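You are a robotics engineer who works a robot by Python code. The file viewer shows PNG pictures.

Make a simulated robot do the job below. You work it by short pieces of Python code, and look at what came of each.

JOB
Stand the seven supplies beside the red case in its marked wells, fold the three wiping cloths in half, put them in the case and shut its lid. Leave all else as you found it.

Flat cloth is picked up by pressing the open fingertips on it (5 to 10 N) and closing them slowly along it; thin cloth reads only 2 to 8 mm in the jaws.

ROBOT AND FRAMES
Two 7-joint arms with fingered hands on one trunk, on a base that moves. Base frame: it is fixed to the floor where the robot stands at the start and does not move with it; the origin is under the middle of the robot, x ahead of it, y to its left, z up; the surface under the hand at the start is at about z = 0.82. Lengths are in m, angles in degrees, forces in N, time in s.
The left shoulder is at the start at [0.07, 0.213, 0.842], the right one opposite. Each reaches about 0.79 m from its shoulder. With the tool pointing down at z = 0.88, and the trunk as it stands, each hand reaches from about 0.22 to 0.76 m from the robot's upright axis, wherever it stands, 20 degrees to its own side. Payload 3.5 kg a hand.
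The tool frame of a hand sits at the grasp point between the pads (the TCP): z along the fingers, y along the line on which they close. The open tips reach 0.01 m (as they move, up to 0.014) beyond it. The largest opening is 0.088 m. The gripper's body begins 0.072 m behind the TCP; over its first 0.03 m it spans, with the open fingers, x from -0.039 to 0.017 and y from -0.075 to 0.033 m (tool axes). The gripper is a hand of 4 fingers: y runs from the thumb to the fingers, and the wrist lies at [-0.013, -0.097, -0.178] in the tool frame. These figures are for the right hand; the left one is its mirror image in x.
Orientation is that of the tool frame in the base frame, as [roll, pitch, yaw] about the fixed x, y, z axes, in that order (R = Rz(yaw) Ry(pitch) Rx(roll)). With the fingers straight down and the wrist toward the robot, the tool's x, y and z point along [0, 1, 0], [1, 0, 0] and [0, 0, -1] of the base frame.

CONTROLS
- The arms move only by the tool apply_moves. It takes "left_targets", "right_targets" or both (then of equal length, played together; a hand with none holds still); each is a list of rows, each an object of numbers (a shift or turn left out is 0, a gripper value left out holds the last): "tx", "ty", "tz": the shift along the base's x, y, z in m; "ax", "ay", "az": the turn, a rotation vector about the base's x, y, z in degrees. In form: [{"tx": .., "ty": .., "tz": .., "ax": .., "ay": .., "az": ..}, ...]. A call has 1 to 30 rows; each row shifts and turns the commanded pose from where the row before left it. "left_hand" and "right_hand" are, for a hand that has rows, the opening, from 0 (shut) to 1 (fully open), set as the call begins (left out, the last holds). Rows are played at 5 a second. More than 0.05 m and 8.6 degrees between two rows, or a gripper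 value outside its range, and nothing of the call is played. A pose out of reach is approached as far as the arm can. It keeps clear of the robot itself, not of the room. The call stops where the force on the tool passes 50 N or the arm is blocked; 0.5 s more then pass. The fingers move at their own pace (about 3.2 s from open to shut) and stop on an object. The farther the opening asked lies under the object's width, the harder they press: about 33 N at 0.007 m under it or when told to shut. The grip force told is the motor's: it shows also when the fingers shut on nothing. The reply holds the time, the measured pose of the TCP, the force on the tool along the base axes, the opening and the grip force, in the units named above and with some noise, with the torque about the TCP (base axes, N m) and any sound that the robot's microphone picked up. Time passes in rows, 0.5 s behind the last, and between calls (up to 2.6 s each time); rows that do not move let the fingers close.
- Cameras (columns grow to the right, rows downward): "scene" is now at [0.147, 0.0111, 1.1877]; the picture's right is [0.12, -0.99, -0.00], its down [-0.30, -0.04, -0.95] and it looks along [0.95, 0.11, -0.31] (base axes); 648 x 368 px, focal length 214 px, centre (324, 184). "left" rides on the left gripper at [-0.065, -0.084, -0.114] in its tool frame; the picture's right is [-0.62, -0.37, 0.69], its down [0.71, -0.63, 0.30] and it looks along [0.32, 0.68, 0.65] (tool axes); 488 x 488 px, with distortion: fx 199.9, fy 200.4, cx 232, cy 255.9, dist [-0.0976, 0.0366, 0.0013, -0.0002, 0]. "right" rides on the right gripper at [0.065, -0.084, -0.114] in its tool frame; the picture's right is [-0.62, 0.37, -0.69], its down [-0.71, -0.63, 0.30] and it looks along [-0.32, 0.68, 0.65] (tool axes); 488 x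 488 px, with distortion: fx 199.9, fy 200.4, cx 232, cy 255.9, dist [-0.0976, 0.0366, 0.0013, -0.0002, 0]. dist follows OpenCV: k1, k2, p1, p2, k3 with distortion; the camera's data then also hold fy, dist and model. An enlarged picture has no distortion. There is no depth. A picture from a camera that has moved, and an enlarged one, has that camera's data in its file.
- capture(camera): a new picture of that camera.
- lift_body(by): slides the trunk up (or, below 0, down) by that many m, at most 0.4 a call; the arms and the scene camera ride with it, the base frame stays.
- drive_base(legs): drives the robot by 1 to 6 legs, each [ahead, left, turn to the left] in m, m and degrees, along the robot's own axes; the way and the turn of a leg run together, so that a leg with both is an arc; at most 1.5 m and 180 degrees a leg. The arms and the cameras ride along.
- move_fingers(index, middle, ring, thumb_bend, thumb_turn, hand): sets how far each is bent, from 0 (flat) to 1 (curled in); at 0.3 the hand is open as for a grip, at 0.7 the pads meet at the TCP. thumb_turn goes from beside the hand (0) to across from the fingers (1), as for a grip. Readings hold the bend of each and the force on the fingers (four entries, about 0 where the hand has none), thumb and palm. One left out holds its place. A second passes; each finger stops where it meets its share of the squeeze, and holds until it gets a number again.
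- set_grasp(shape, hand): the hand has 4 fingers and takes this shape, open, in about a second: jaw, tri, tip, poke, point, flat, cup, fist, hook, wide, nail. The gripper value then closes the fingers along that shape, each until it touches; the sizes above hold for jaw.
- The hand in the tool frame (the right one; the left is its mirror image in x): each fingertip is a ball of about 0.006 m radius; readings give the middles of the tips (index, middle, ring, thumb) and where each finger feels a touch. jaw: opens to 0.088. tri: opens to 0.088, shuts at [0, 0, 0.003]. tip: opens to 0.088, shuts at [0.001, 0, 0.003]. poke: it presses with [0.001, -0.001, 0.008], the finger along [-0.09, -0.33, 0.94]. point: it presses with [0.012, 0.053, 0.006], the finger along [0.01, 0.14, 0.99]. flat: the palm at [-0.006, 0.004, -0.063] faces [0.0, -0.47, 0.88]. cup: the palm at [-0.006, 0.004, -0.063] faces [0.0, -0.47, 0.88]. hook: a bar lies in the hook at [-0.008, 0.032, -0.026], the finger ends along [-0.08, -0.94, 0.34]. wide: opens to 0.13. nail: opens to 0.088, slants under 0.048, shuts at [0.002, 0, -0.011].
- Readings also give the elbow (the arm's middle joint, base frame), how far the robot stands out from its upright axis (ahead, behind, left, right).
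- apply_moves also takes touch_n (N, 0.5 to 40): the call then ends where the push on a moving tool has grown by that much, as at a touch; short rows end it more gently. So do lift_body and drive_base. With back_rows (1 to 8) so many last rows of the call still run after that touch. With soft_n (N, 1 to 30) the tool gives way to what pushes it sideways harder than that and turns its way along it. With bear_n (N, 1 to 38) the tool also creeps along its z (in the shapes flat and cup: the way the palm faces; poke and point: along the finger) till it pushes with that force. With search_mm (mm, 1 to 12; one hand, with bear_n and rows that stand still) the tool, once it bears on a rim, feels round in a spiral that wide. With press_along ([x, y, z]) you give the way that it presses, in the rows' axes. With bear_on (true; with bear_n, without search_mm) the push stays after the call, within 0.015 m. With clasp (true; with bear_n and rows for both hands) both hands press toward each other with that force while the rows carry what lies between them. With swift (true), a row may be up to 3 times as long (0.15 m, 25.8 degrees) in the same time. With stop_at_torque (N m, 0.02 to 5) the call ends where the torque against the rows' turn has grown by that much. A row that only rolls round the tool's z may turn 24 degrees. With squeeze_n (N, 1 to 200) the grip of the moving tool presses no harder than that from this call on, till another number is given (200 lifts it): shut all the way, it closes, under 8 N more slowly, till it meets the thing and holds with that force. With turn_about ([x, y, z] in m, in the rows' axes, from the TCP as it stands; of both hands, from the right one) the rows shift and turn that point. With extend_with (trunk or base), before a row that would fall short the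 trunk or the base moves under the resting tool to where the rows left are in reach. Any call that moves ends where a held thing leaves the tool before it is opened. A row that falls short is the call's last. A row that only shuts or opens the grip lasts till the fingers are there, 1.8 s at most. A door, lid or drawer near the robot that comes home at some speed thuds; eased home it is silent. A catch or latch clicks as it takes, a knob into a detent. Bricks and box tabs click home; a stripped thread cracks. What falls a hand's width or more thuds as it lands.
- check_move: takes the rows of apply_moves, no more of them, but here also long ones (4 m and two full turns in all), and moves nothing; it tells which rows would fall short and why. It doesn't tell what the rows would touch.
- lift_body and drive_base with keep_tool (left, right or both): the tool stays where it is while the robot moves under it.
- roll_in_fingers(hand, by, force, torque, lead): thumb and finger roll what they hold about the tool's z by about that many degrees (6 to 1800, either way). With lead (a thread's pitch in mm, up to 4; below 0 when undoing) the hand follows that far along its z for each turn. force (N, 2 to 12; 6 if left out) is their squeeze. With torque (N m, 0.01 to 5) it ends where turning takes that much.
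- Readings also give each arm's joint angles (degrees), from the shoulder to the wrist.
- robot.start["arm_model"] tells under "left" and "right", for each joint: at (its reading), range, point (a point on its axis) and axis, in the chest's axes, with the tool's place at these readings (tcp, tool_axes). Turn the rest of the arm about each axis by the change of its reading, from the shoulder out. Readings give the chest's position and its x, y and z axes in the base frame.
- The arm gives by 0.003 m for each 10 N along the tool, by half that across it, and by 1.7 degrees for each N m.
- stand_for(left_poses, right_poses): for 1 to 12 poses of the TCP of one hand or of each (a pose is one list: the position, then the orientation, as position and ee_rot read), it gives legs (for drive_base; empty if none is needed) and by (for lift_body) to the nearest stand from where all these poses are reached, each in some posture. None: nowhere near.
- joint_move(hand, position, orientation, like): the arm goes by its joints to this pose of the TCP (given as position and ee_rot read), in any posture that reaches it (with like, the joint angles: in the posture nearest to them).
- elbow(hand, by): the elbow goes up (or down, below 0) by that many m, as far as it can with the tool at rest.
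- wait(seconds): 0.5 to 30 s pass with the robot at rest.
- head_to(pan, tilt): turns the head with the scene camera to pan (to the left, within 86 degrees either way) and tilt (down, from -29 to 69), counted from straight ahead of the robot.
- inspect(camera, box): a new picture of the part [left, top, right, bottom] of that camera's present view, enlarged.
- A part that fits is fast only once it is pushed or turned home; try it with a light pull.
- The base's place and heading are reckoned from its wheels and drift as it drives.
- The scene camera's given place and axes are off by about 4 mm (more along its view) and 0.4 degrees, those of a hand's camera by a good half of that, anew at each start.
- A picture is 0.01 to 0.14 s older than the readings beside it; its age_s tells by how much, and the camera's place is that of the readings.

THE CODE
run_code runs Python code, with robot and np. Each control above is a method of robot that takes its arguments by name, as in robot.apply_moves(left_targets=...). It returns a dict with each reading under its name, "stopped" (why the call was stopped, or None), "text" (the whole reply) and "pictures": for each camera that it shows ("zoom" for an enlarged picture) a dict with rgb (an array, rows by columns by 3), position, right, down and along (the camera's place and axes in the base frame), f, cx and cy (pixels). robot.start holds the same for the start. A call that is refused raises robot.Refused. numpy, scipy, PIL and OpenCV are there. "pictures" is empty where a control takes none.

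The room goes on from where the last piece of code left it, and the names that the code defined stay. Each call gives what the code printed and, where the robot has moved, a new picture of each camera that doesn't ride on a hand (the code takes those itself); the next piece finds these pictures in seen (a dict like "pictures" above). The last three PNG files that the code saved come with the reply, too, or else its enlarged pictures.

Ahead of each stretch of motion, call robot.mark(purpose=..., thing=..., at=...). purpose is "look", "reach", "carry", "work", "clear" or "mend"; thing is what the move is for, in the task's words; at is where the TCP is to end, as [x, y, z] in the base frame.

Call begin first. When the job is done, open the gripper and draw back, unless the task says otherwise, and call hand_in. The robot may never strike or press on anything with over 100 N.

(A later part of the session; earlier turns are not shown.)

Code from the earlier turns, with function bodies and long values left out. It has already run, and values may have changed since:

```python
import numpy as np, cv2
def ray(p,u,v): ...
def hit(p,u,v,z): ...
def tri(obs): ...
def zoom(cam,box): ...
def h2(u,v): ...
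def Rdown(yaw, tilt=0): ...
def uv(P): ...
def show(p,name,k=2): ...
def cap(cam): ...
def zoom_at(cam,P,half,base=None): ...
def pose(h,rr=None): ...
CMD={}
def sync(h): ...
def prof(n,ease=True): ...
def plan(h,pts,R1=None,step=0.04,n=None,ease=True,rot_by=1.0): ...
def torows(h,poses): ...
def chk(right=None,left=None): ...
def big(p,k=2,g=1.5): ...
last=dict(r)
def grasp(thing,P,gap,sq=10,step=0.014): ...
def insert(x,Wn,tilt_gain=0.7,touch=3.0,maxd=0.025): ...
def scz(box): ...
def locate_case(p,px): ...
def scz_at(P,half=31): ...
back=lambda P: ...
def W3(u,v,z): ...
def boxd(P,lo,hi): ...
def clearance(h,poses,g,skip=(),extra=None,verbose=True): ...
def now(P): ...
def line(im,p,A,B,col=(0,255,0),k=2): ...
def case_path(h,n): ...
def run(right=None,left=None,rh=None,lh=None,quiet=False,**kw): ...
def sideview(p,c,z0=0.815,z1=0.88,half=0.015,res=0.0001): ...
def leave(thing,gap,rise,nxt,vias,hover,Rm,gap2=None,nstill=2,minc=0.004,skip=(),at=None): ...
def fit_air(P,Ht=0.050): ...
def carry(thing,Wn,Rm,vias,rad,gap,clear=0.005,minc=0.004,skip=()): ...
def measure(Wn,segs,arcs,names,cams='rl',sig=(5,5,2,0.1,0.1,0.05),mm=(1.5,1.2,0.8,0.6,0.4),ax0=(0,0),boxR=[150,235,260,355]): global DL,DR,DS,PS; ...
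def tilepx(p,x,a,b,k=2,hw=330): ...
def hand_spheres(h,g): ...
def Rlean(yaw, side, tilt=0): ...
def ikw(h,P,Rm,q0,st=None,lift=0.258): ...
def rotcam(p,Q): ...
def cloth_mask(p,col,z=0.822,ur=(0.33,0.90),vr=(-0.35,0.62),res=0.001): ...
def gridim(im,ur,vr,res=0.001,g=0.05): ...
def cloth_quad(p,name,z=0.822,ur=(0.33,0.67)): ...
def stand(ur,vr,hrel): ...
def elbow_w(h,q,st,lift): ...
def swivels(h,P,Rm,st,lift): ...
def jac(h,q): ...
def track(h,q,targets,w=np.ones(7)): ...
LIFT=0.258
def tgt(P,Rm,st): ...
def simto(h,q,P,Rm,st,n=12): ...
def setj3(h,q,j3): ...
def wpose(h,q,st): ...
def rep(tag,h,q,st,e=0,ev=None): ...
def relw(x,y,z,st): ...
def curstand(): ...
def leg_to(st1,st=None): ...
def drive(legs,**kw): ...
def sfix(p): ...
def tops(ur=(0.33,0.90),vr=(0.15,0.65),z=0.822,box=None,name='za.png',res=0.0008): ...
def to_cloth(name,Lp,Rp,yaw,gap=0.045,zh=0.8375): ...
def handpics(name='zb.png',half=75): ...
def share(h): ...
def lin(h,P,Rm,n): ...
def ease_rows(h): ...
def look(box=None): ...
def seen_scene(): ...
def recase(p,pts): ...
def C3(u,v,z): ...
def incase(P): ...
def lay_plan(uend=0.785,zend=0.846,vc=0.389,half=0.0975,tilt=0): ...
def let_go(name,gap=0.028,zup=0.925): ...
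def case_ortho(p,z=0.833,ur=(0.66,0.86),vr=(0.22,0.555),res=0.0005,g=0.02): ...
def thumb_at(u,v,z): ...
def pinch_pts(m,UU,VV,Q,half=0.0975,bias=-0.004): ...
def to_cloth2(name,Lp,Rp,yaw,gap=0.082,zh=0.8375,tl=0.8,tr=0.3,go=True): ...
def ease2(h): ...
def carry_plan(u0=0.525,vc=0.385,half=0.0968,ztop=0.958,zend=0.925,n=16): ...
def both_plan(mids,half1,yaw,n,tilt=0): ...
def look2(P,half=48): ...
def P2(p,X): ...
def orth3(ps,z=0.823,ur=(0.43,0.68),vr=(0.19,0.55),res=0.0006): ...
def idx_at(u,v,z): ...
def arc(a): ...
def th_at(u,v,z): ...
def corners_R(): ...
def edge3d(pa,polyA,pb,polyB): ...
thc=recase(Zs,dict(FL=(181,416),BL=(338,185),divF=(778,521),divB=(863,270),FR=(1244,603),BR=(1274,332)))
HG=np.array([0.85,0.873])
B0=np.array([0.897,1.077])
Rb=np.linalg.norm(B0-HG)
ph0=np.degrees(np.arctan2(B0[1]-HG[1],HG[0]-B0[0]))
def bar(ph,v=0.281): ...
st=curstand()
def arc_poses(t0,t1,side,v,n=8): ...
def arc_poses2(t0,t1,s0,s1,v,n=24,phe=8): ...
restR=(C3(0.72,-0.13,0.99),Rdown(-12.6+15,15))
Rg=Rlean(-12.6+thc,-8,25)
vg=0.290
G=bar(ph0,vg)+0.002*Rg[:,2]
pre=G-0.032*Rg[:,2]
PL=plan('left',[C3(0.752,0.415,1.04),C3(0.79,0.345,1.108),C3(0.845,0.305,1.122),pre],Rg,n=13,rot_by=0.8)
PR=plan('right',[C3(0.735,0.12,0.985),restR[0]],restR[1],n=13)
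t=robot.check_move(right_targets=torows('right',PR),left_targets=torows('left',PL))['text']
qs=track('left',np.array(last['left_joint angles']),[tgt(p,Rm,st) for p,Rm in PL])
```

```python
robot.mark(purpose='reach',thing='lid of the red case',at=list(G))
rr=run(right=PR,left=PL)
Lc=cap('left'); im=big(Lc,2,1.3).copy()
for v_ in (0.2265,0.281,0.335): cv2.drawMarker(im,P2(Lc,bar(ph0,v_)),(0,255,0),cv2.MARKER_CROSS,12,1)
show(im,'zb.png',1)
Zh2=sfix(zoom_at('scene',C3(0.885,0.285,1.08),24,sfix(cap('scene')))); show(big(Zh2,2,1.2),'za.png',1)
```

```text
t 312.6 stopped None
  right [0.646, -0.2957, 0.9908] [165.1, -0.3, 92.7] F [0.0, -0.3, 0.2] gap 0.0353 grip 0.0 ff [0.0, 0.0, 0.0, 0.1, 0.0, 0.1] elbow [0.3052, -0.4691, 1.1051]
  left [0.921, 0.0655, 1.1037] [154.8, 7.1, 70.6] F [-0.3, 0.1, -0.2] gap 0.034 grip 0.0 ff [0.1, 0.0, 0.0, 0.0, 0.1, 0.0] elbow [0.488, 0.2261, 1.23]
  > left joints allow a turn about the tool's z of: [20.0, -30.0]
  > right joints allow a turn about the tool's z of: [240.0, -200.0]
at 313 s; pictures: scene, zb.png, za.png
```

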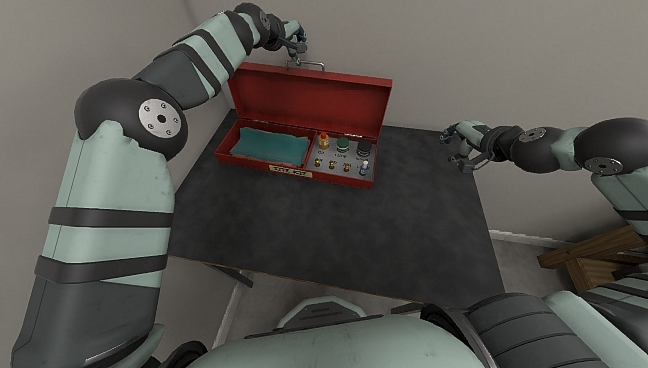

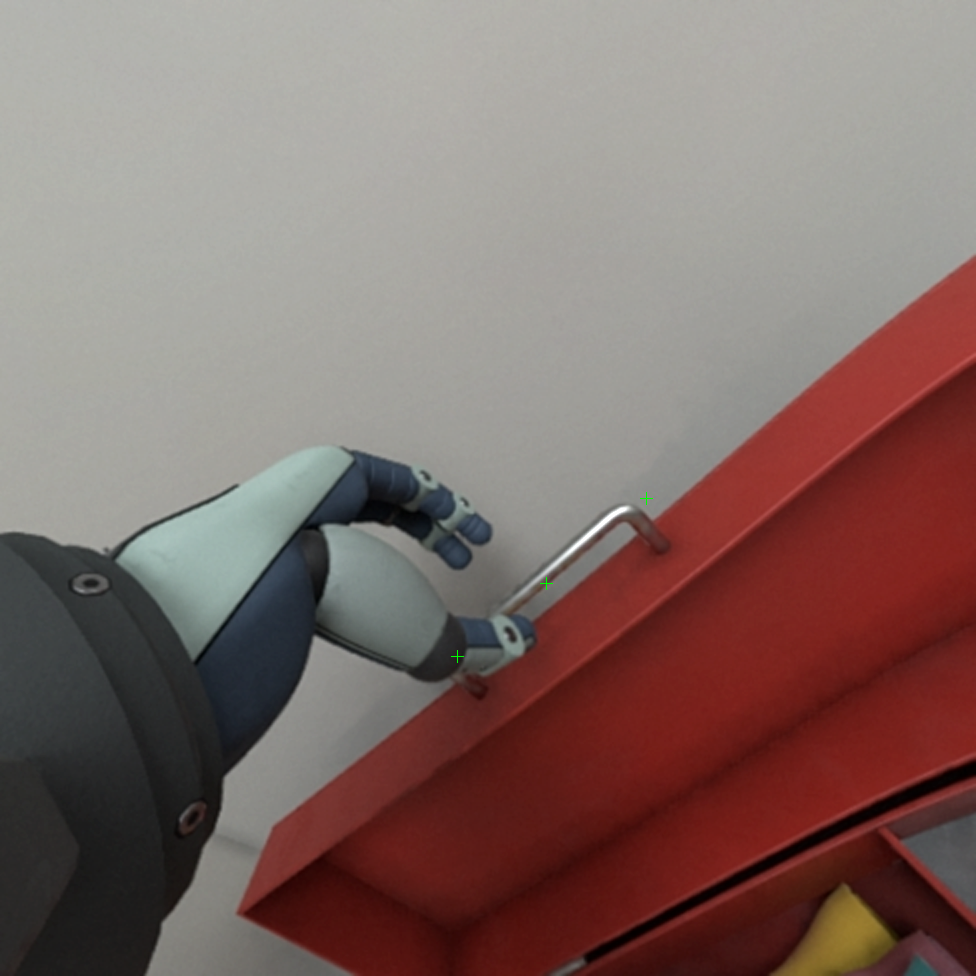

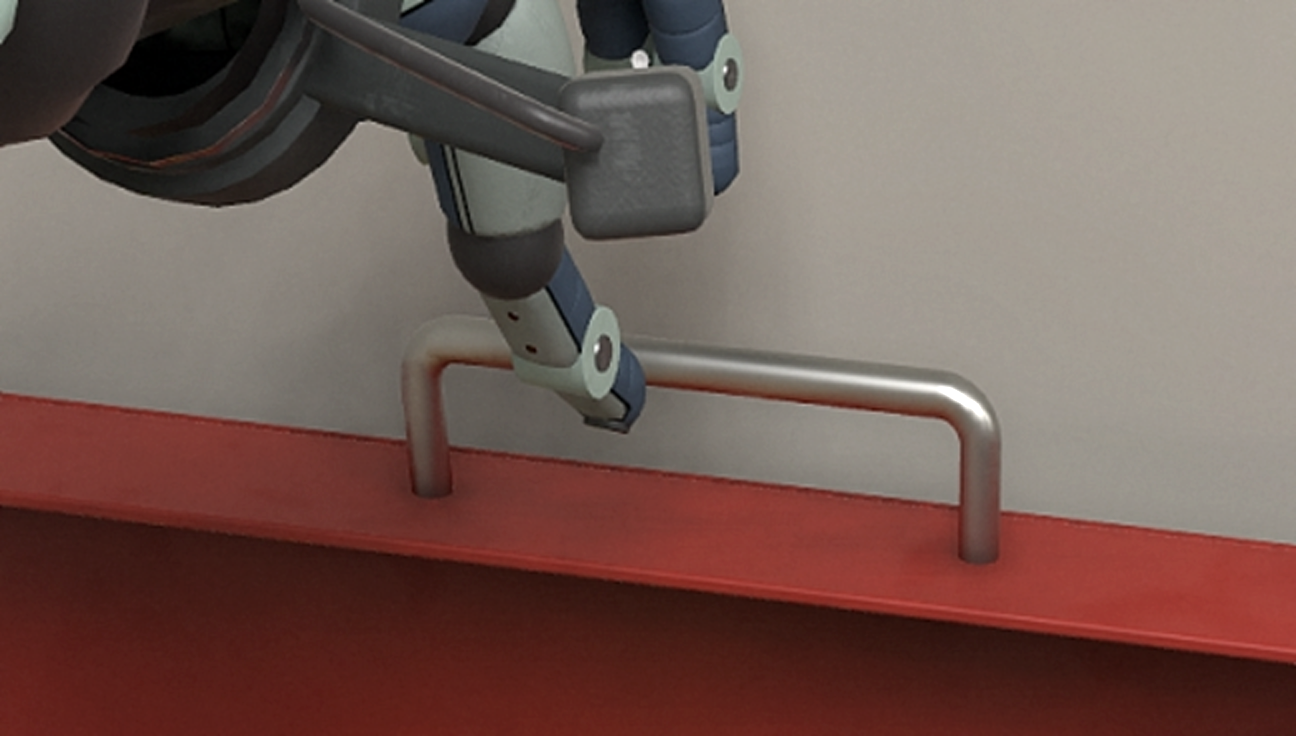

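```python
for k,o in dict(cornerR=[(Zh2,*h2(981,397)),(Lc,*h2(631,505))],footR=[(Zh2,*h2(979,555)),(Lc,*h2(662,547))],footL=[(Zh2,*h2(433,491)),(Lc,*h2(478,691))]).items():
    X,r_=tri(o); print(k,incase(X),r_)
# range from the hand camera alone: the feet are 0.1085 apart along the case's v
o=np.array(Lc['position']); d1=ray(Lc,*h2(662,547)); d2=ray(Lc,*h2(478,691)); Vc=C3(0,1,0)-C3(0,0,0)
sol,res,_,_=np.linalg.lstsq(np.stack([d2,-d1],1),0.1085*Vc,rcond=None); fR=o+sol[1]*d1; fL=o+sol[0]*d2; print('feet',incase(fR),incase(fL),np.sqrt(res))
d3=ray(Lc,*h2(631,505)); cR=o+d3*((fR-o)@Vc)/(d3@Vc); print('corner',incase(cR))
# where the thumb tip really is, by the scene camera
tw=pose('left')[0]+pose('left')[1]@np.array(last['left_fingertips'][3]); print('thumb reckoned px',P2(Zh2,tw),incase(tw))
print('lid corner',incase(hit(Lc,*h2(238,912),1.052)),incase(hit(Lc,*h2(273,826),1.047)))
```

```text
cornerR [0.9168 0.2308 1.066 ] [0.0005, 0.0005]
footR [0.9182 0.2321 1.0343] [0.0008, 0.0008]
footL [0.8942 0.3393 1.0521] [0.0049, 0.0049]
feet [0.8943 0.2345 1.0549] [0.8946 0.343  1.0552] [0.0005]
corner [0.878  0.2345 1.0927]
thumb reckoned px (572, 366) [0.8645 0.2934 1.0911]
lid corner [0.8721 0.5441 1.052 ] [0.9181 0.5462 1.047 ]
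at 313 s; pictures: none, as the robot has not moved
```

```python
up=C3(np.sin(np.radians(5)),0,np.cos(np.radians(5)))-C3(0,0,0)
Xb=fR+0.027*up; Xn=o+d3*((Xb-o)@d3); print('bar corner by the hand camera',incase(Xb),incase(Xn))
Bc=np.array([0.8985,1.0812]); vg=0.295
G=C3(Bc[0],vg,Bc[1])+0.002*Rg[:,2]
P=plan('left',[G],Rg,n=4); chk(left=P)
robot.mark(purpose='reach',thing='lid of the red case',at=list(G))
rr=run(left=P)
a=zoom('left',[180,220,340,380]); show(big(a,2,1.3),'zb.png',1)
Zh2=sfix(zoom_at('scene',C3(0.885,0.285,1.08),24,sfix(cap('scene')))); show(big(Zh2,2,1.2),'za.png',1)
```

```text
bar corner by the hand camera [0.8966 0.2345 1.0818] [0.8955 0.2329 1.0804]
every row is in reach
left fingertips at the last pose, as now bent (base frame): [[0.954, 0.047, 1.088], [0.959, 0.061, 1.086], [0.921, 0.094, 1.116], [0.917, 0.066, 1.067]]
t 313.9 stopped None
  left [0.9364, 0.0611, 1.0795] [154.8, 7.1, 70.6] F [0.0, 0.1, 0.1] gap 0.034 grip 0.0 ff [0.0, 0.0, 0.1, 0.0, 0.1, 0.0] elbow [0.5011, 0.214, 1.196]
  > left joints allow a turn about the tool's z of: [10.0, -30.0]
at 314 s; pictures: scene, zb.png, za.png
```

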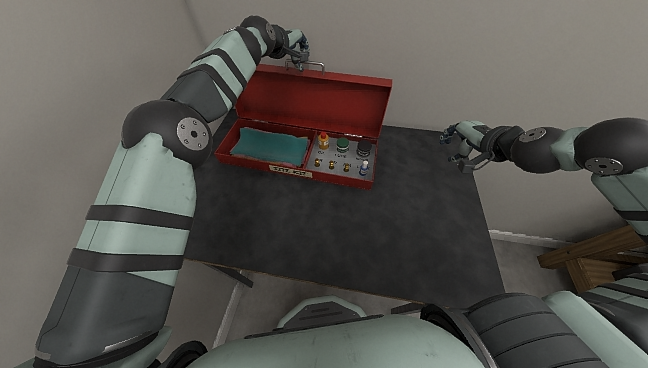

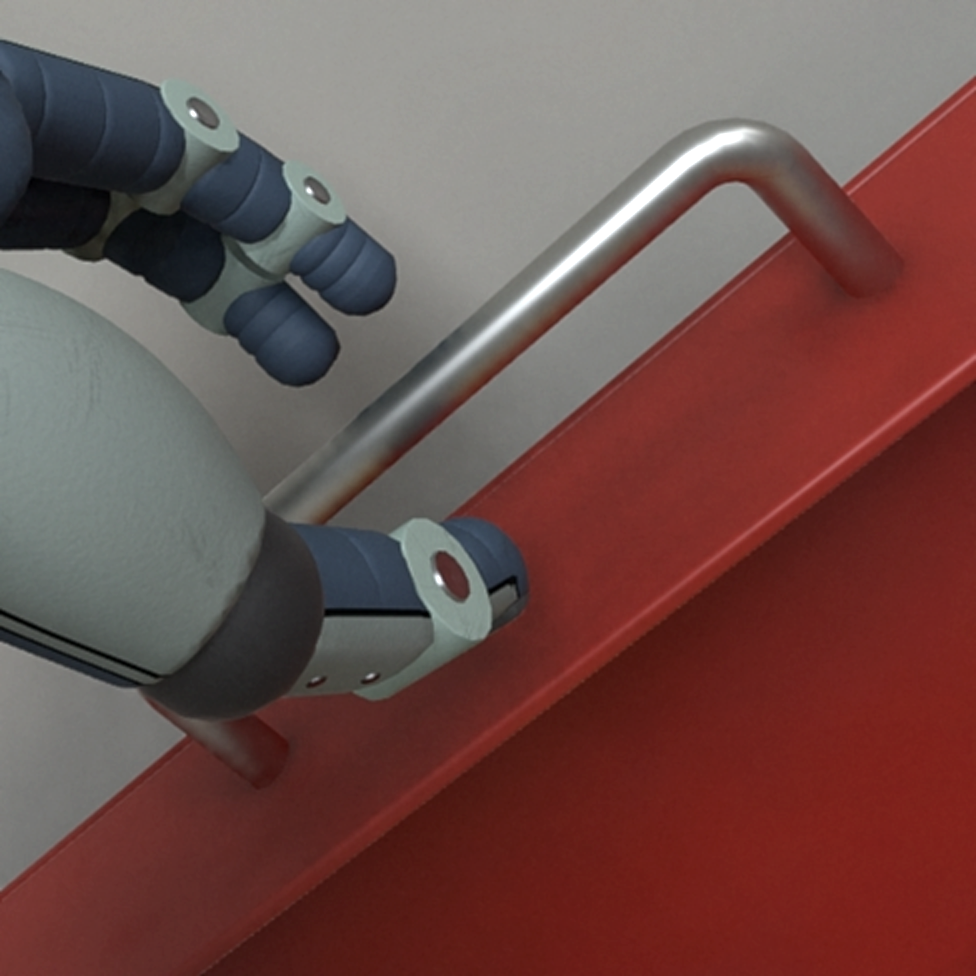

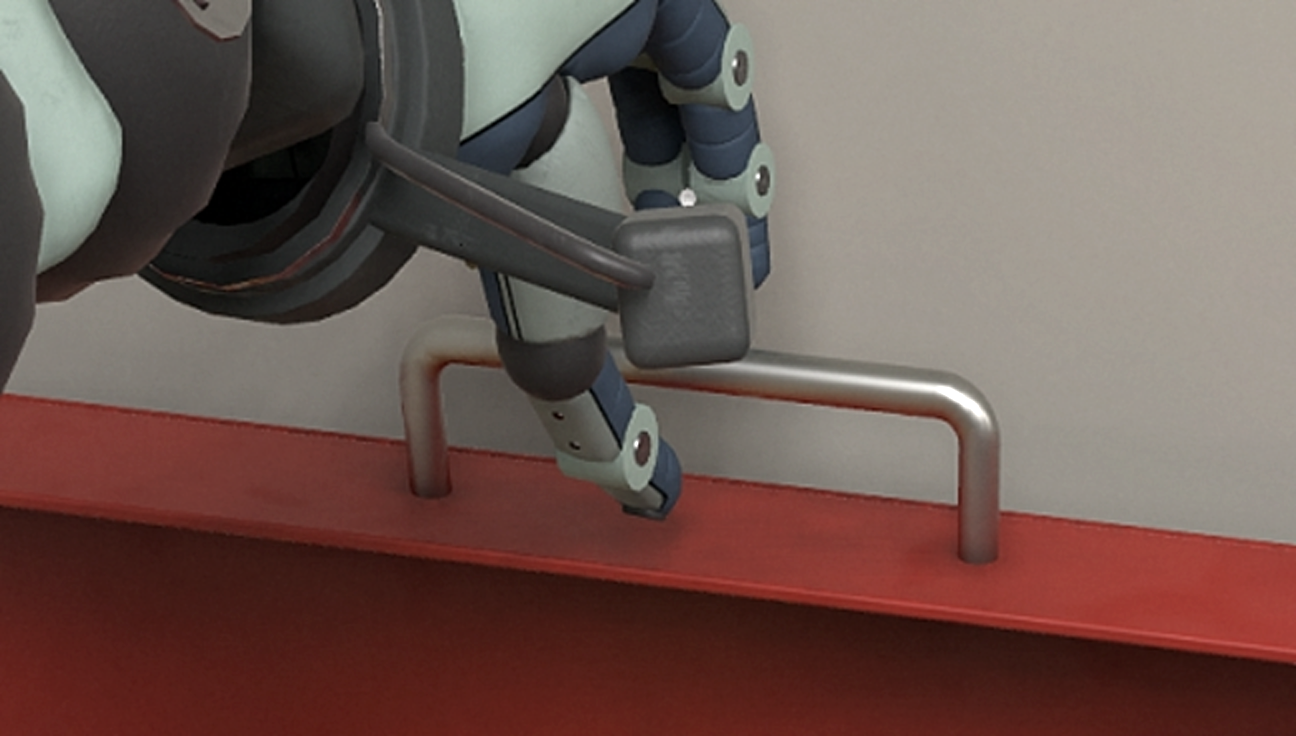

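```python
o=np.array(a['position']); d1=ray(a,*h2(874,271)); d2=ray(a,*h2(262,762))
sol,res,_,_=np.linalg.lstsq(np.stack([d2,-d1],1),0.1085*Vc,rcond=None); fR=o+sol[1]*d1; fL=o+sol[0]*d2; print('feet',incase(fR),incase(fL),np.sqrt(res))
p,Rm=pose('left'); Xb=(fR+fL)/2+0.027*up+(incase(p)[1]-incase((fR+fL)/2)[1])*Vc; d3=ray(a,*h2(400,425)); Xn=o+d3*((Xb-o)@d3)
print('bar in tool frame',Rm.T@(Xb-p),Rm.T@(Xn-p),incase(Xn))
```

```text
feet [0.8945 0.2347 1.0533] [0.8943 0.3432 1.0531] [0.0003]
bar in tool frame [-0.0002 -0.0024 -0.0018] [-0.0035 -0.0025 -0.    ] [0.8973 0.2908 1.0789]
at 314 s; pictures: none, as the robot has not moved
```

```python
G2=CMD['left'][0]-0.002*Rg[:,1]+0.002*Rg[:,2]
robot.mark(purpose='reach',thing='lid of the red case',at=list(G2))
rr=run(left=[(G2,Rg)]*7,lh=0,squeeze_n=15)
print(last['left_fingertips'],last['left_ft_torque'])
a=zoom('left',[180,220,340,380]); show(big(a,2,1.3),'zb.png',1)
```

```text
WARNING left off by 2.5 mm
t 316.5 stopped None
  left [0.9354, 0.0607, 1.0745] [155.1, 7.1, 70.6] F [-1.4, -0.5, -6.0] gap 0.0005 grip 15.2 ff [7.3, 4.3, 0.0, 0.0, 14.4, 0.1] elbow [0.499, 0.2169, 1.202]
  > left joints allow a turn about the tool's z of: [10.0, -30.0]
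[[-0.0077, 0.0057, 0.0026], [0.0076, 0.0029, 0.0021], [0.021, -0.006, -0.052], [0.0001, -0.0048, 0.0015]] [0.01, -0.03, 0.07]
at 316 s; pictures: scene, zb.png
```

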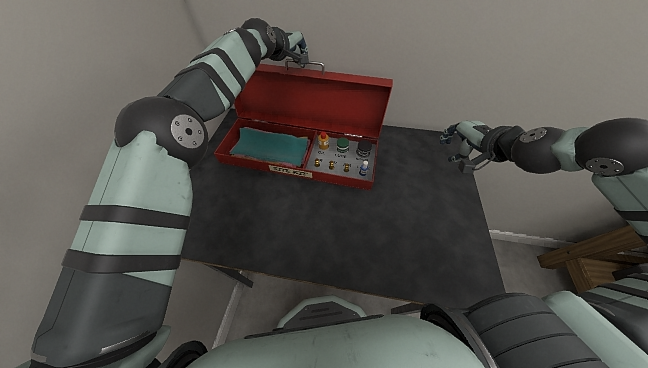

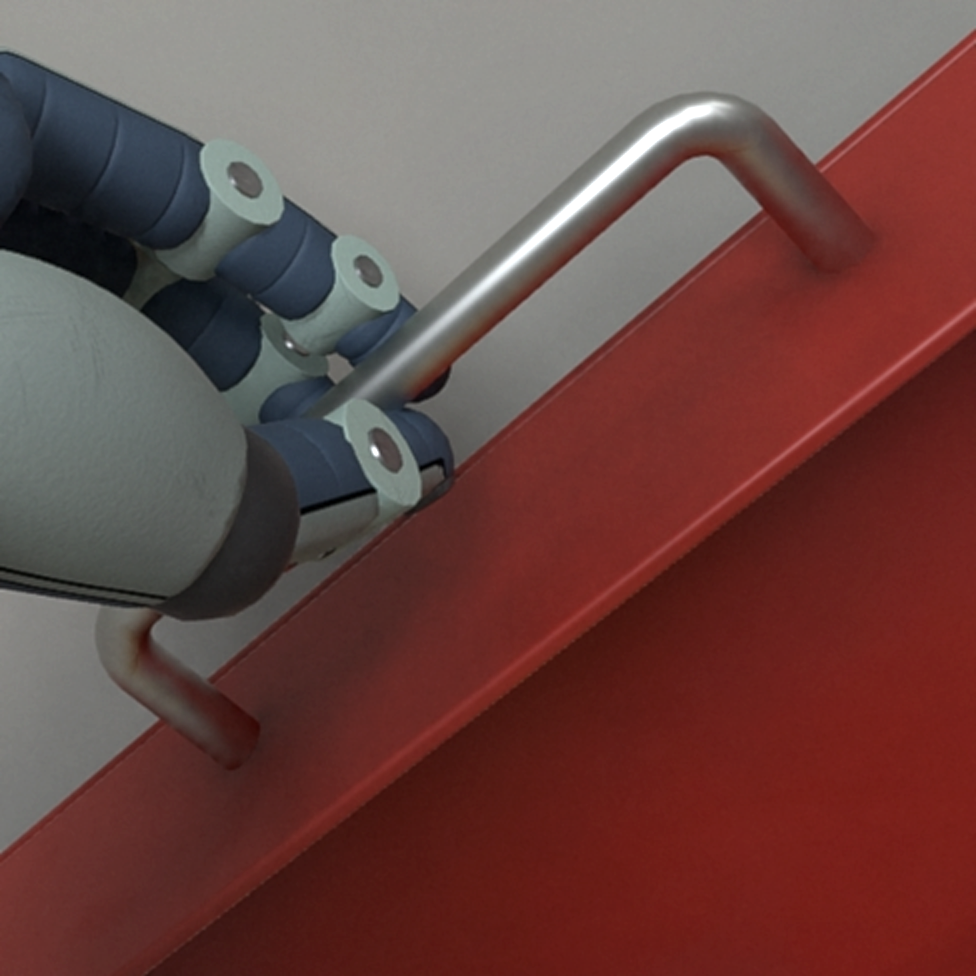

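```python
bt=np.array([0,0,-0.0075]); p,Rm=pose('left'); Bm=incase(p+Rm@bt); print('bar now',Bm)
HG=np.array([0.85,0.876]); B0=np.array([Bm[0],Bm[2]]); Rb=np.linalg.norm(B0-HG)-0.0005; ph0=np.degrees(np.arctan2(B0[1]-HG[1],HG[0]-B0[0])); vg=Bm[1]; PHE=8.0; print(Rb,ph0)
def lid_pose(ph,dr=0.0):
    a=np.clip((ph0-ph)/(ph0-PHE),0,1.1); Rm=Rlean(-12.6+thc,-8,25+17*a); r_=Rb+dr
    return (C3(HG[0]-r_*np.cos(np.radians(ph)),vg,HG[1]+r_*np.sin(np.radians(ph)))-Rm@bt,Rm)
def lid_force(ph):
    F=np.array(last['left_wrist_force']); Uc=C3(1,0,0)-C3(0,0,0); er=-np.cos(np.radians(ph))*Uc+np.sin(np.radians(ph))*np.array([0,0,1]); et=np.sin(np.radians(ph))*Uc+np.cos(np.radians(ph))*np.array([0,0,1])
    p,Rm=pose('left'); print('ph',round(ph,1),'radial (out +)',round(F@er,1),'against closing',round(F@et,1),'along bar',round(F@Vc,1),'bar',incase(p+Rm@bt),'gap',last['left_finger_gap'],last['left_finger forces'])
    print([l for l in last['text'].split('\n') if 'sound' in l.lower() or 'hear' in l.lower()])
ph1=ph0-18
rows=[lid_pose(ph0+(ph1-ph0)*s_) for s_ in prof(6,True)]; chk(left=rows)
robot.mark(purpose='work',thing='lid of the red case',at=list(lid_pose(PHE)[0]))
rr=run(left=rows); lid_force(ph1)
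Zs=sfix(zoom_at('scene',C3(0.78,0.28,0.95),85,sfix(cap('scene')))); show(big(Zs,2,1.2),'za.png',1)
```

```text
bar now [0.8958 0.2946 1.0813]
0.20979043880534962 102.56911067981429
every row is in reach
left fingertips at the last pose, as now bent (base frame): [[0.876, 0.069, 1.08], [0.878, 0.084, 1.077], [0.853, 0.113, 1.118], [0.869, 0.079, 1.074]]
WARNING left off by 2.4 mm
t 318.1 stopped None
  left [0.8714, 0.0773, 1.0795] [151.7, 6.9, 70.2] F [1.7, -2.6, -11.1] gap 0.0011 grip 14.9 ff [7.3, 3.6, 0.0, 0.1, 14.1, 0.0] elbow [0.4551, 0.2688, 1.281]
  > left joints allow a turn about the tool's z of: [60.0, -60.0]
ph 84.6 radial (out +) -11.3 against closing 1.3 along bar -2.0 bar [0.8293 0.2928 1.0861] gap 0.0011 [7.3, 3.6, 0.0, 0.1, 14.1, 0.0]
[]
at 318 s; pictures: scene, za.png
```

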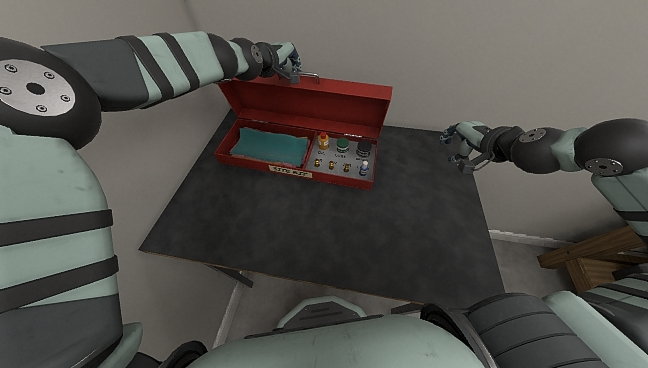

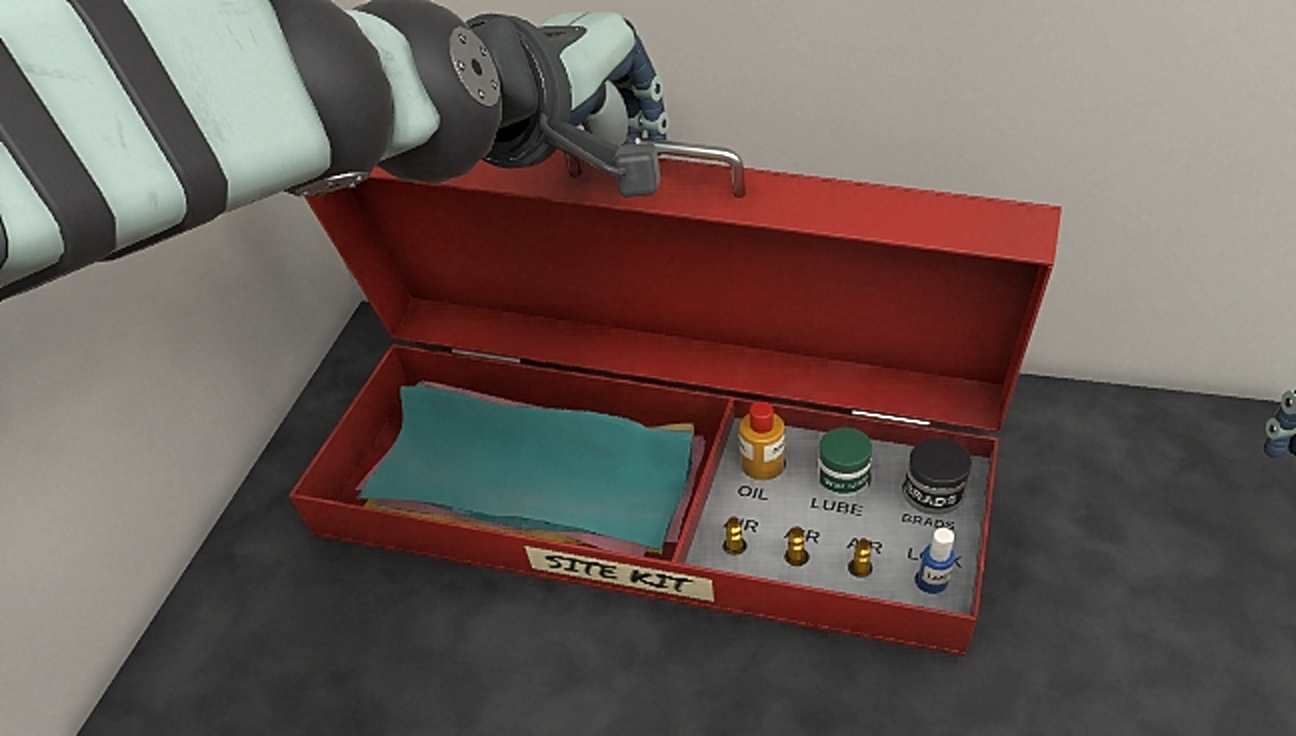

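```python
ph2=50; dr=-0.0035
rows=[lid_pose(ph1+(ph2-ph1)*s_,dr*min(1,0.3+s_*4)) for s_ in prof(8,True)]
rr=run(left=rows); lid_force(ph2); print('cmd bar',incase(CMD['left'][0]+CMD['left'][1]@bt),'elbow',uv(rr['left_elbow']))
Zs=sfix(zoom_at('scene',C3(0.78,0.28,0.95),85,sfix(cap('scene')))); show(big(Zs,2,1.2),'za.png',1)
Lc=cap('left'); Rc=cap('right'); show(np.hstack([big(Lc,2,1.3),big(Rc,2,1.3)]),'zb.png',1)
```

```text
WARNING left off by 5.4 mm
t 320.1 stopped None
  left [0.7646, 0.1073, 1.0326] [145.2, 6.2, 69.5] F [5.1, -7.1, -8.9] gap 0.0011 grip 15.0 ff [7.2, 3.4, 0.1, 0.0, 12.0, 0.1] elbow [0.413, 0.326, 1.3121]
  > left joints allow a turn about the tool's z of: [210.0, -130.0]
ph 50 radial (out +) -11.2 against closing -0.5 along bar -5.4 bar [0.7176 0.2919 1.0387] gap 0.0011 [7.2, 3.4, 0.1, 0.0, 12.0, 0.1]
[]
cmd bar [0.7174 0.2946 1.034 ] elbow [0.3319 0.4082 1.3121]
at 320 s; pictures: scene, za.png, zb.png
```

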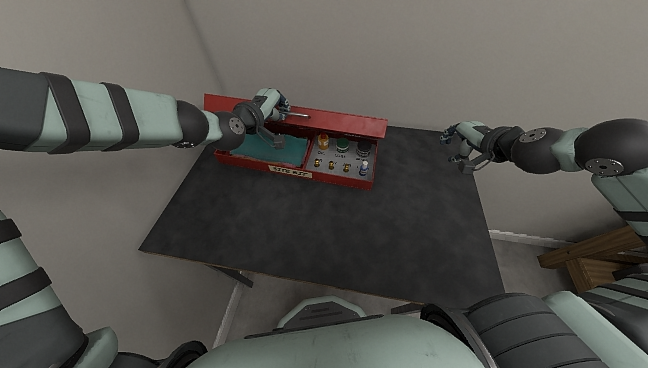

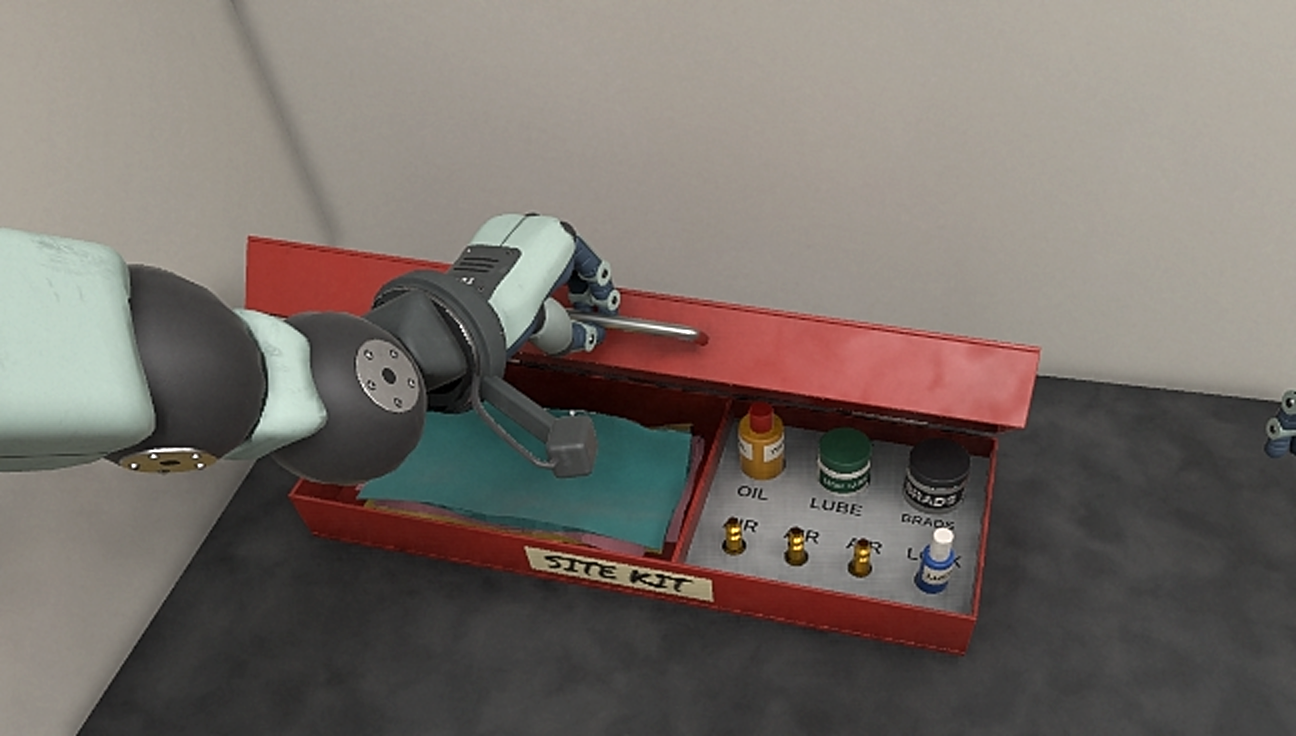

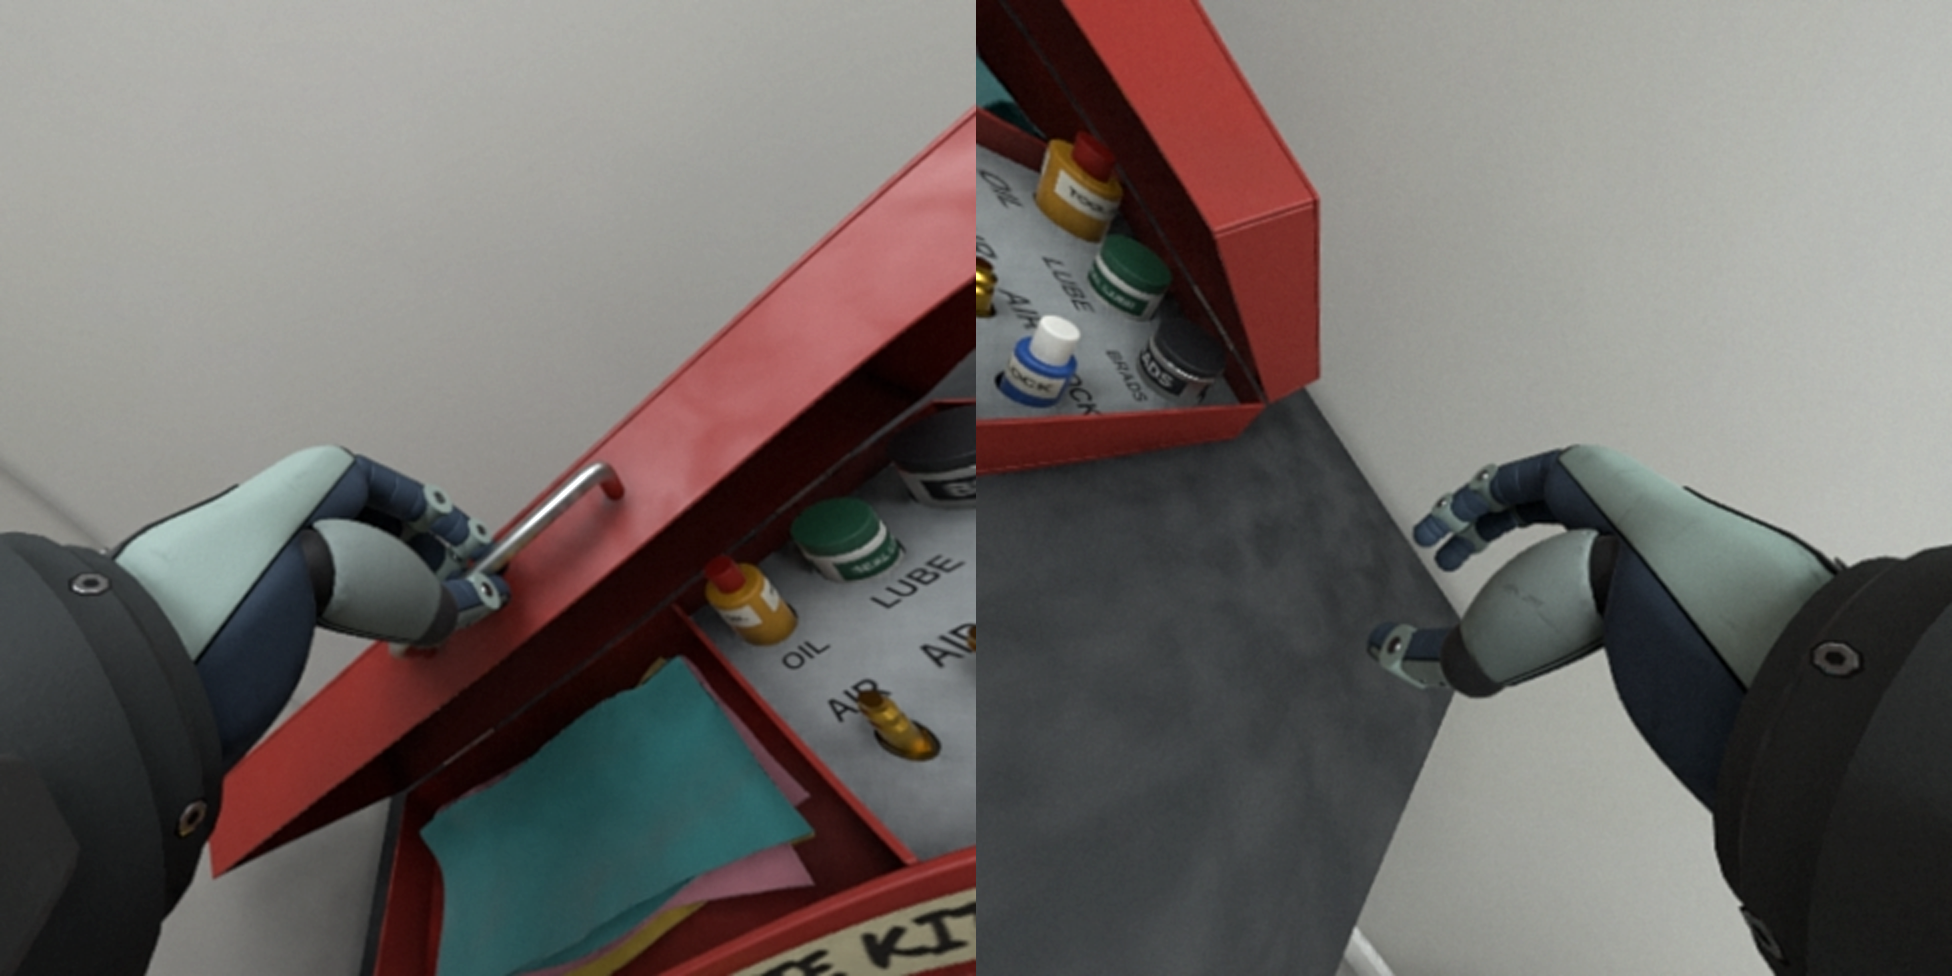

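```python
sync('left'); p,Rm=pose('left'); Bm=incase(p+Rm@bt); ph2=np.degrees(np.arctan2(Bm[2]-HG[1],HG[0]-Bm[0])); print(ph2,np.hypot(Bm[2]-HG[1],HG[0]-Bm[0]))
vg=Bm[1]-0.0025; ph3=20; dr=-0.003
rows=[lid_pose(ph2+(ph3-ph2)*s_,dr) for s_ in prof(8,True)]; chk(left=rows)
qs=track('left',np.array(last['left_joint angles']),[tgt(p,Rm,st) for p,Rm in rows+[lid_pose(14),lid_pose(8)]]); print('elbow v',[round(uv(elbow_w('left',x,st,LIFT))[1],3) for x in qs])
rr=run(left=rows,lh=0,squeeze_n=9); lid_force(ph3); print('cmd bar',incase(CMD['left'][0]+CMD['left'][1]@bt),'elbow',uv(rr['left_elbow']))
Zs=sfix(zoom_at('scene',C3(0.76,0.28,0.90),75,sfix(cap('scene')))); show(big(Zs,2,1.2),'za.png',1)
Lc=cap('left'); Rc=cap('right'); show(np.hstack([big(Lc,2,1.3),big(Rc,2,1.3)]),'zb.png',1)
```

```text
50.87232274804125 0.20976390064756062
every row is in reach
left fingertips at the last pose, as now bent (base frame): [[0.708, 0.116, 0.938], [0.712, 0.131, 0.936], [0.678, 0.162, 0.973], [0.703, 0.125, 0.932]]
elbow v [np.float64(0.406), np.float64(0.41), np.float64(0.416), np.float64(0.424), np.float64(0.433), np.float64(0.44), np.float64(0.443), np.float64(0.444), np.float64(0.45), np.float64(0.452)]
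WARNING left off by 4.4 mm
t 322.2 stopped None
  left [0.7055, 0.1246, 0.9444] [139.8, 6.6, 68.8] F [2.9, -4.2, -3.2] gap 0.0002 grip 9.0 ff [4.7, 0.0, 0.0, 0.0, 7.7, 0.1] elbow [0.4541, 0.3619, 1.246]
  > left joints allow a turn about the tool's z of: [160.0, -10.0]
ph 20 radial (out +) -4.8 against closing -1.7 along bar -3.2 bar [0.6555 0.2921 0.9501] gap 0.0002 [4.7, 0.0, 0.0, 0.0, 7.7, 0.1]
[]
cmd bar [0.6557 0.2894 0.9467] elbow [0.3642 0.4522 1.246 ]
at 322 s; pictures: scene, za.png, zb.png
```

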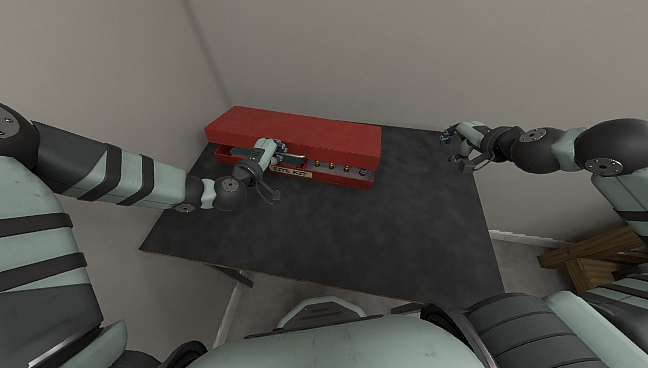

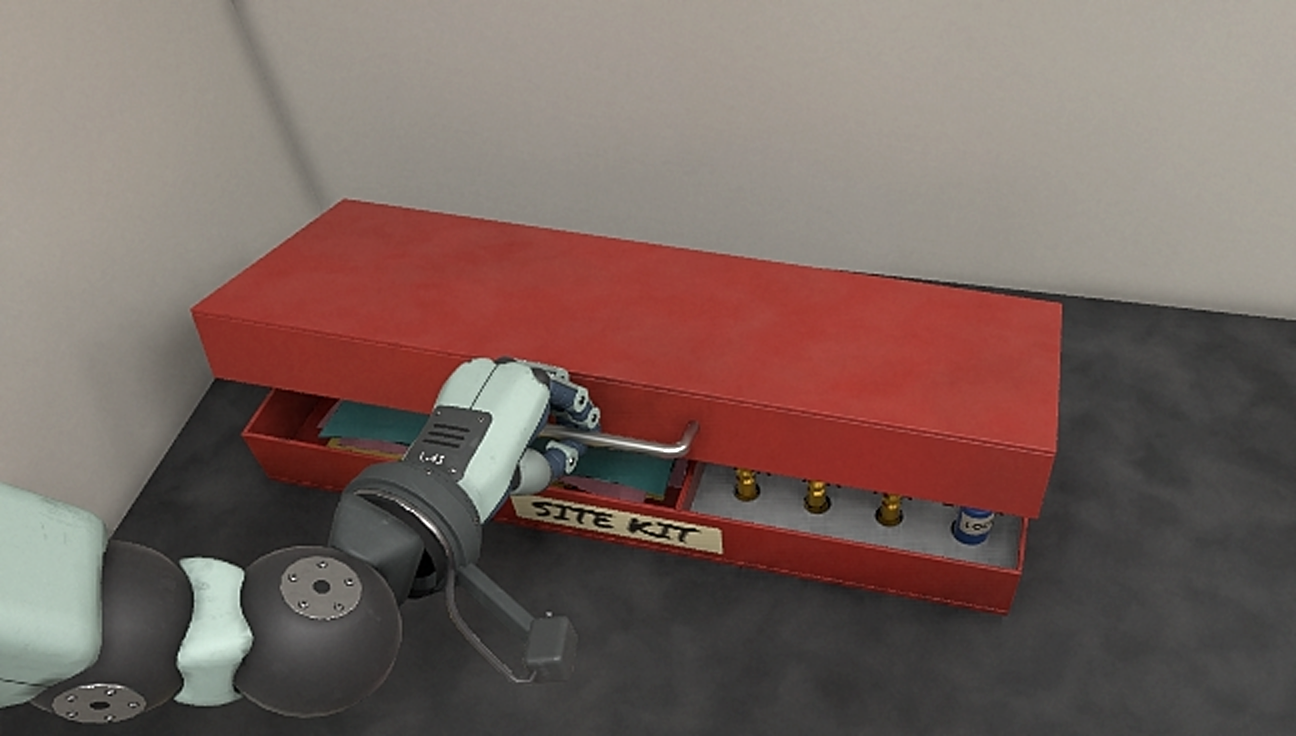

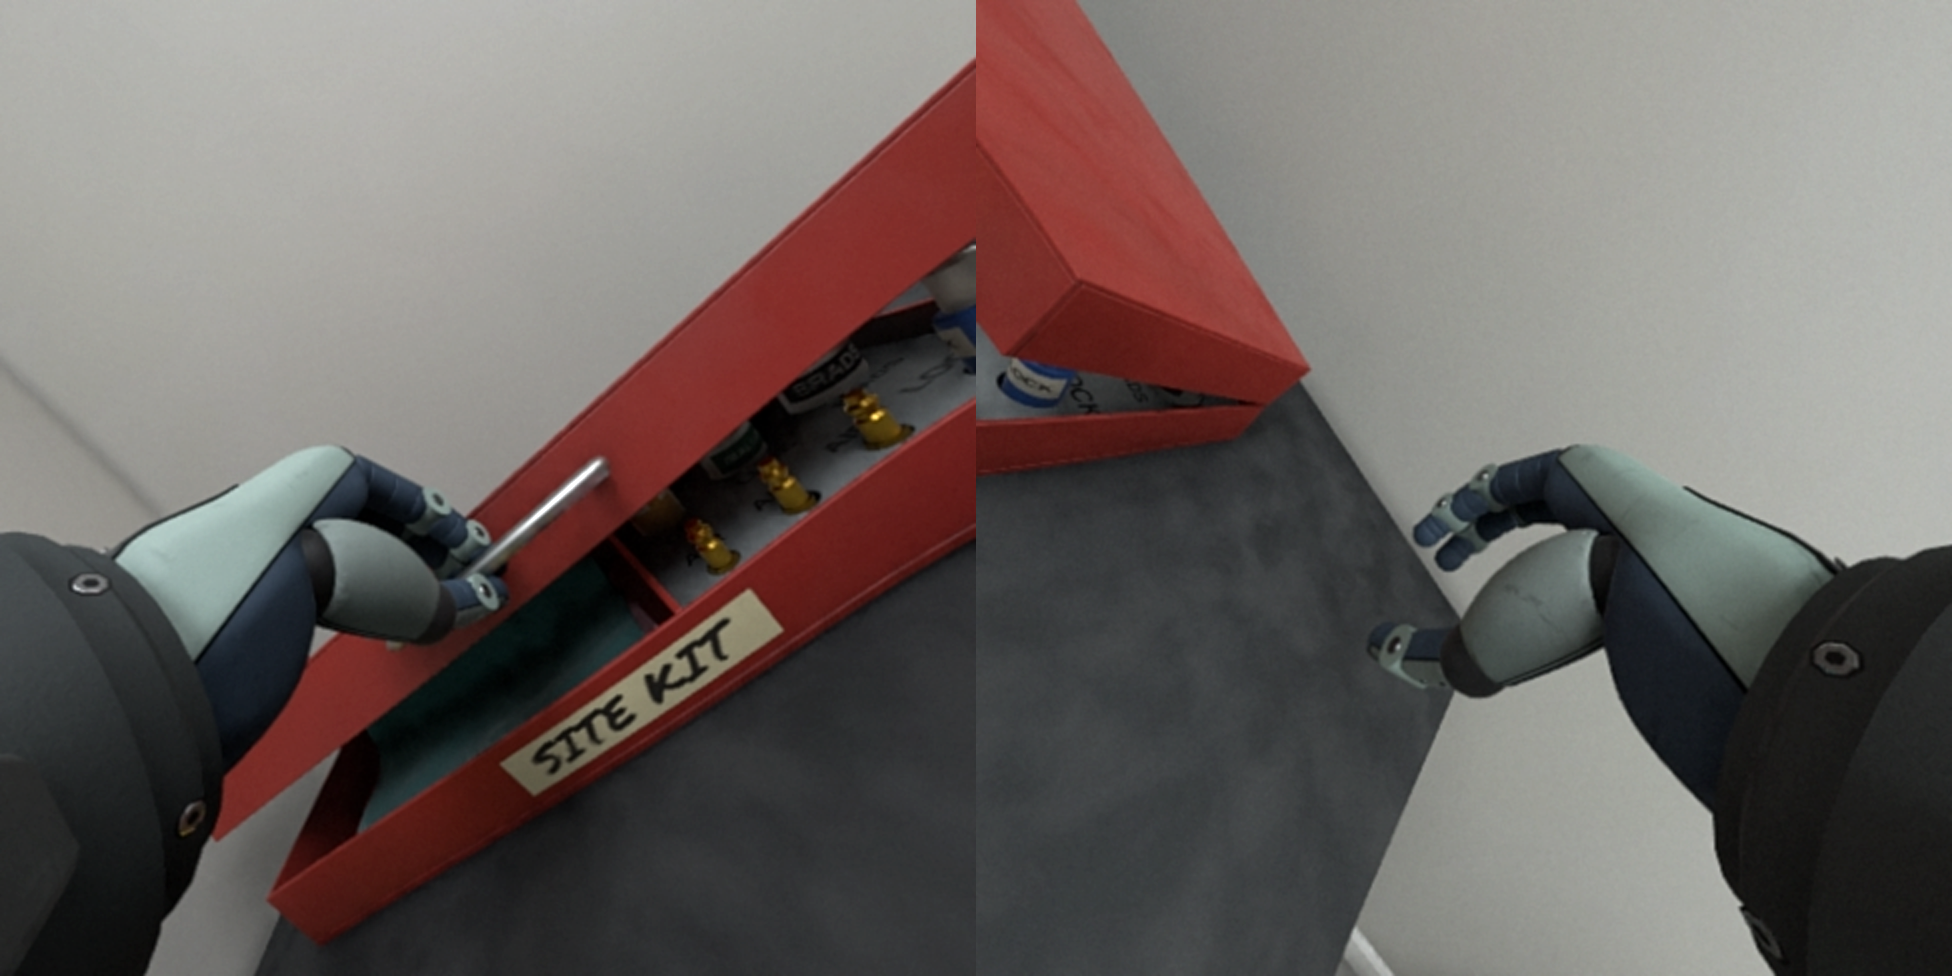

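```python
sync('left'); p,Rm=pose('left'); Bm=incase(p+Rm@bt); ph3=np.degrees(np.arctan2(Bm[2]-HG[1],HG[0]-Bm[0])); r3=np.hypot(Bm[2]-HG[1],HG[0]-Bm[0]); print(ph3,r3)
vg=Bm[1]-0.001; dr=r3-Rb
phs=[ph3-2.5,ph3-5.5,ph3-8.5,10.5,9.3,8.3,7.5,6.7,5.9,5.1]
rows=[lid_pose(x,dr) for x in phs]; chk(left=rows)
rr=run(left=rows,touch_n=7); p,Rm=pose('left'); Bm=incase(p+Rm@bt); phn=np.degrees(np.arctan2(Bm[2]-HG[1],HG[0]-Bm[0])); lid_force(phn); print('elbow',uv(rr['left_elbow']))
print(rr['text'][:400])
Zs=sfix(zoom_at('scene',C3(0.76,0.28,0.88),70,sfix(cap('scene')))); show(big(Zs,2,1.2),'za.png',1)
Lc=cap('left'); Rc=cap('right'); show(np.hstack([big(Lc,2,1.3),big(Rc,2,1.3)]),'zb.png',1)
```

```text
20.85343734921055 0.20813186413389517
every row is in reach
left fingertips at the last pose, as now bent (base frame): [[0.696, 0.119, 0.883], [0.698, 0.132, 0.881], [0.664, 0.165, 0.917], [0.691, 0.128, 0.877]]
t 325.7 stopped stopped in row 10 (left hand): the force on the tool changed by as much as was asked; the commanded pose now lies on the row's line, as far along as the tool got
  left [0.6952, 0.1295, 0.8956] [136.9, 5.6, 69.0] F [2.7, -2.3, -2.5] gap 0.0 grip 9.0 ff [5.3, 0.0, 0.0, 0.0, 7.4, 0.0] elbow [0.485, 0.366, 1.1721]
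  > left joints allow a turn about the tool's z of: [140.0, -100.0]
  > stopped in row 10 (left hand): the force on the tool changed by as much as was asked; the commanded pose now lies on the row's line, as far along as the tool got
ph 6.9 radial (out +) -3.5 against closing -2.1 along bar -1.5 bar [0.6439 0.2939 0.9011] gap 0.0 [5.3, 0.0, 0.0, 0.0, 7.4, 0.0]
[]
elbow [0.3935 0.463  1.1721]
time: 325.7
left_position: [0.6952, 0.1295, 0.8956]
left_ee_rot: [136.9, 5.6, 69.0]
left_wrist_force: [2.7, -2.3, -2.5]
left_ft_torque: [0.01, -0.02, 0.09]
left_finger_gap: 0.0
left_grasp_force: 9.0
left_shape: tri
left_bend: [0.7, 0.71, 1.0, 0.7, 1.0]
left_finger forces: [5.3, 0.0, 0.0, 0.0, 7.4, 0.0]
left_fingertips: [[-0.0067, 0.0061, 0.0025], [0.0071, 0.0034, 0.0022], [0.0211, -0.0056, -0.0549
at 326 s; pictures: scene, za.png, zb.png
```

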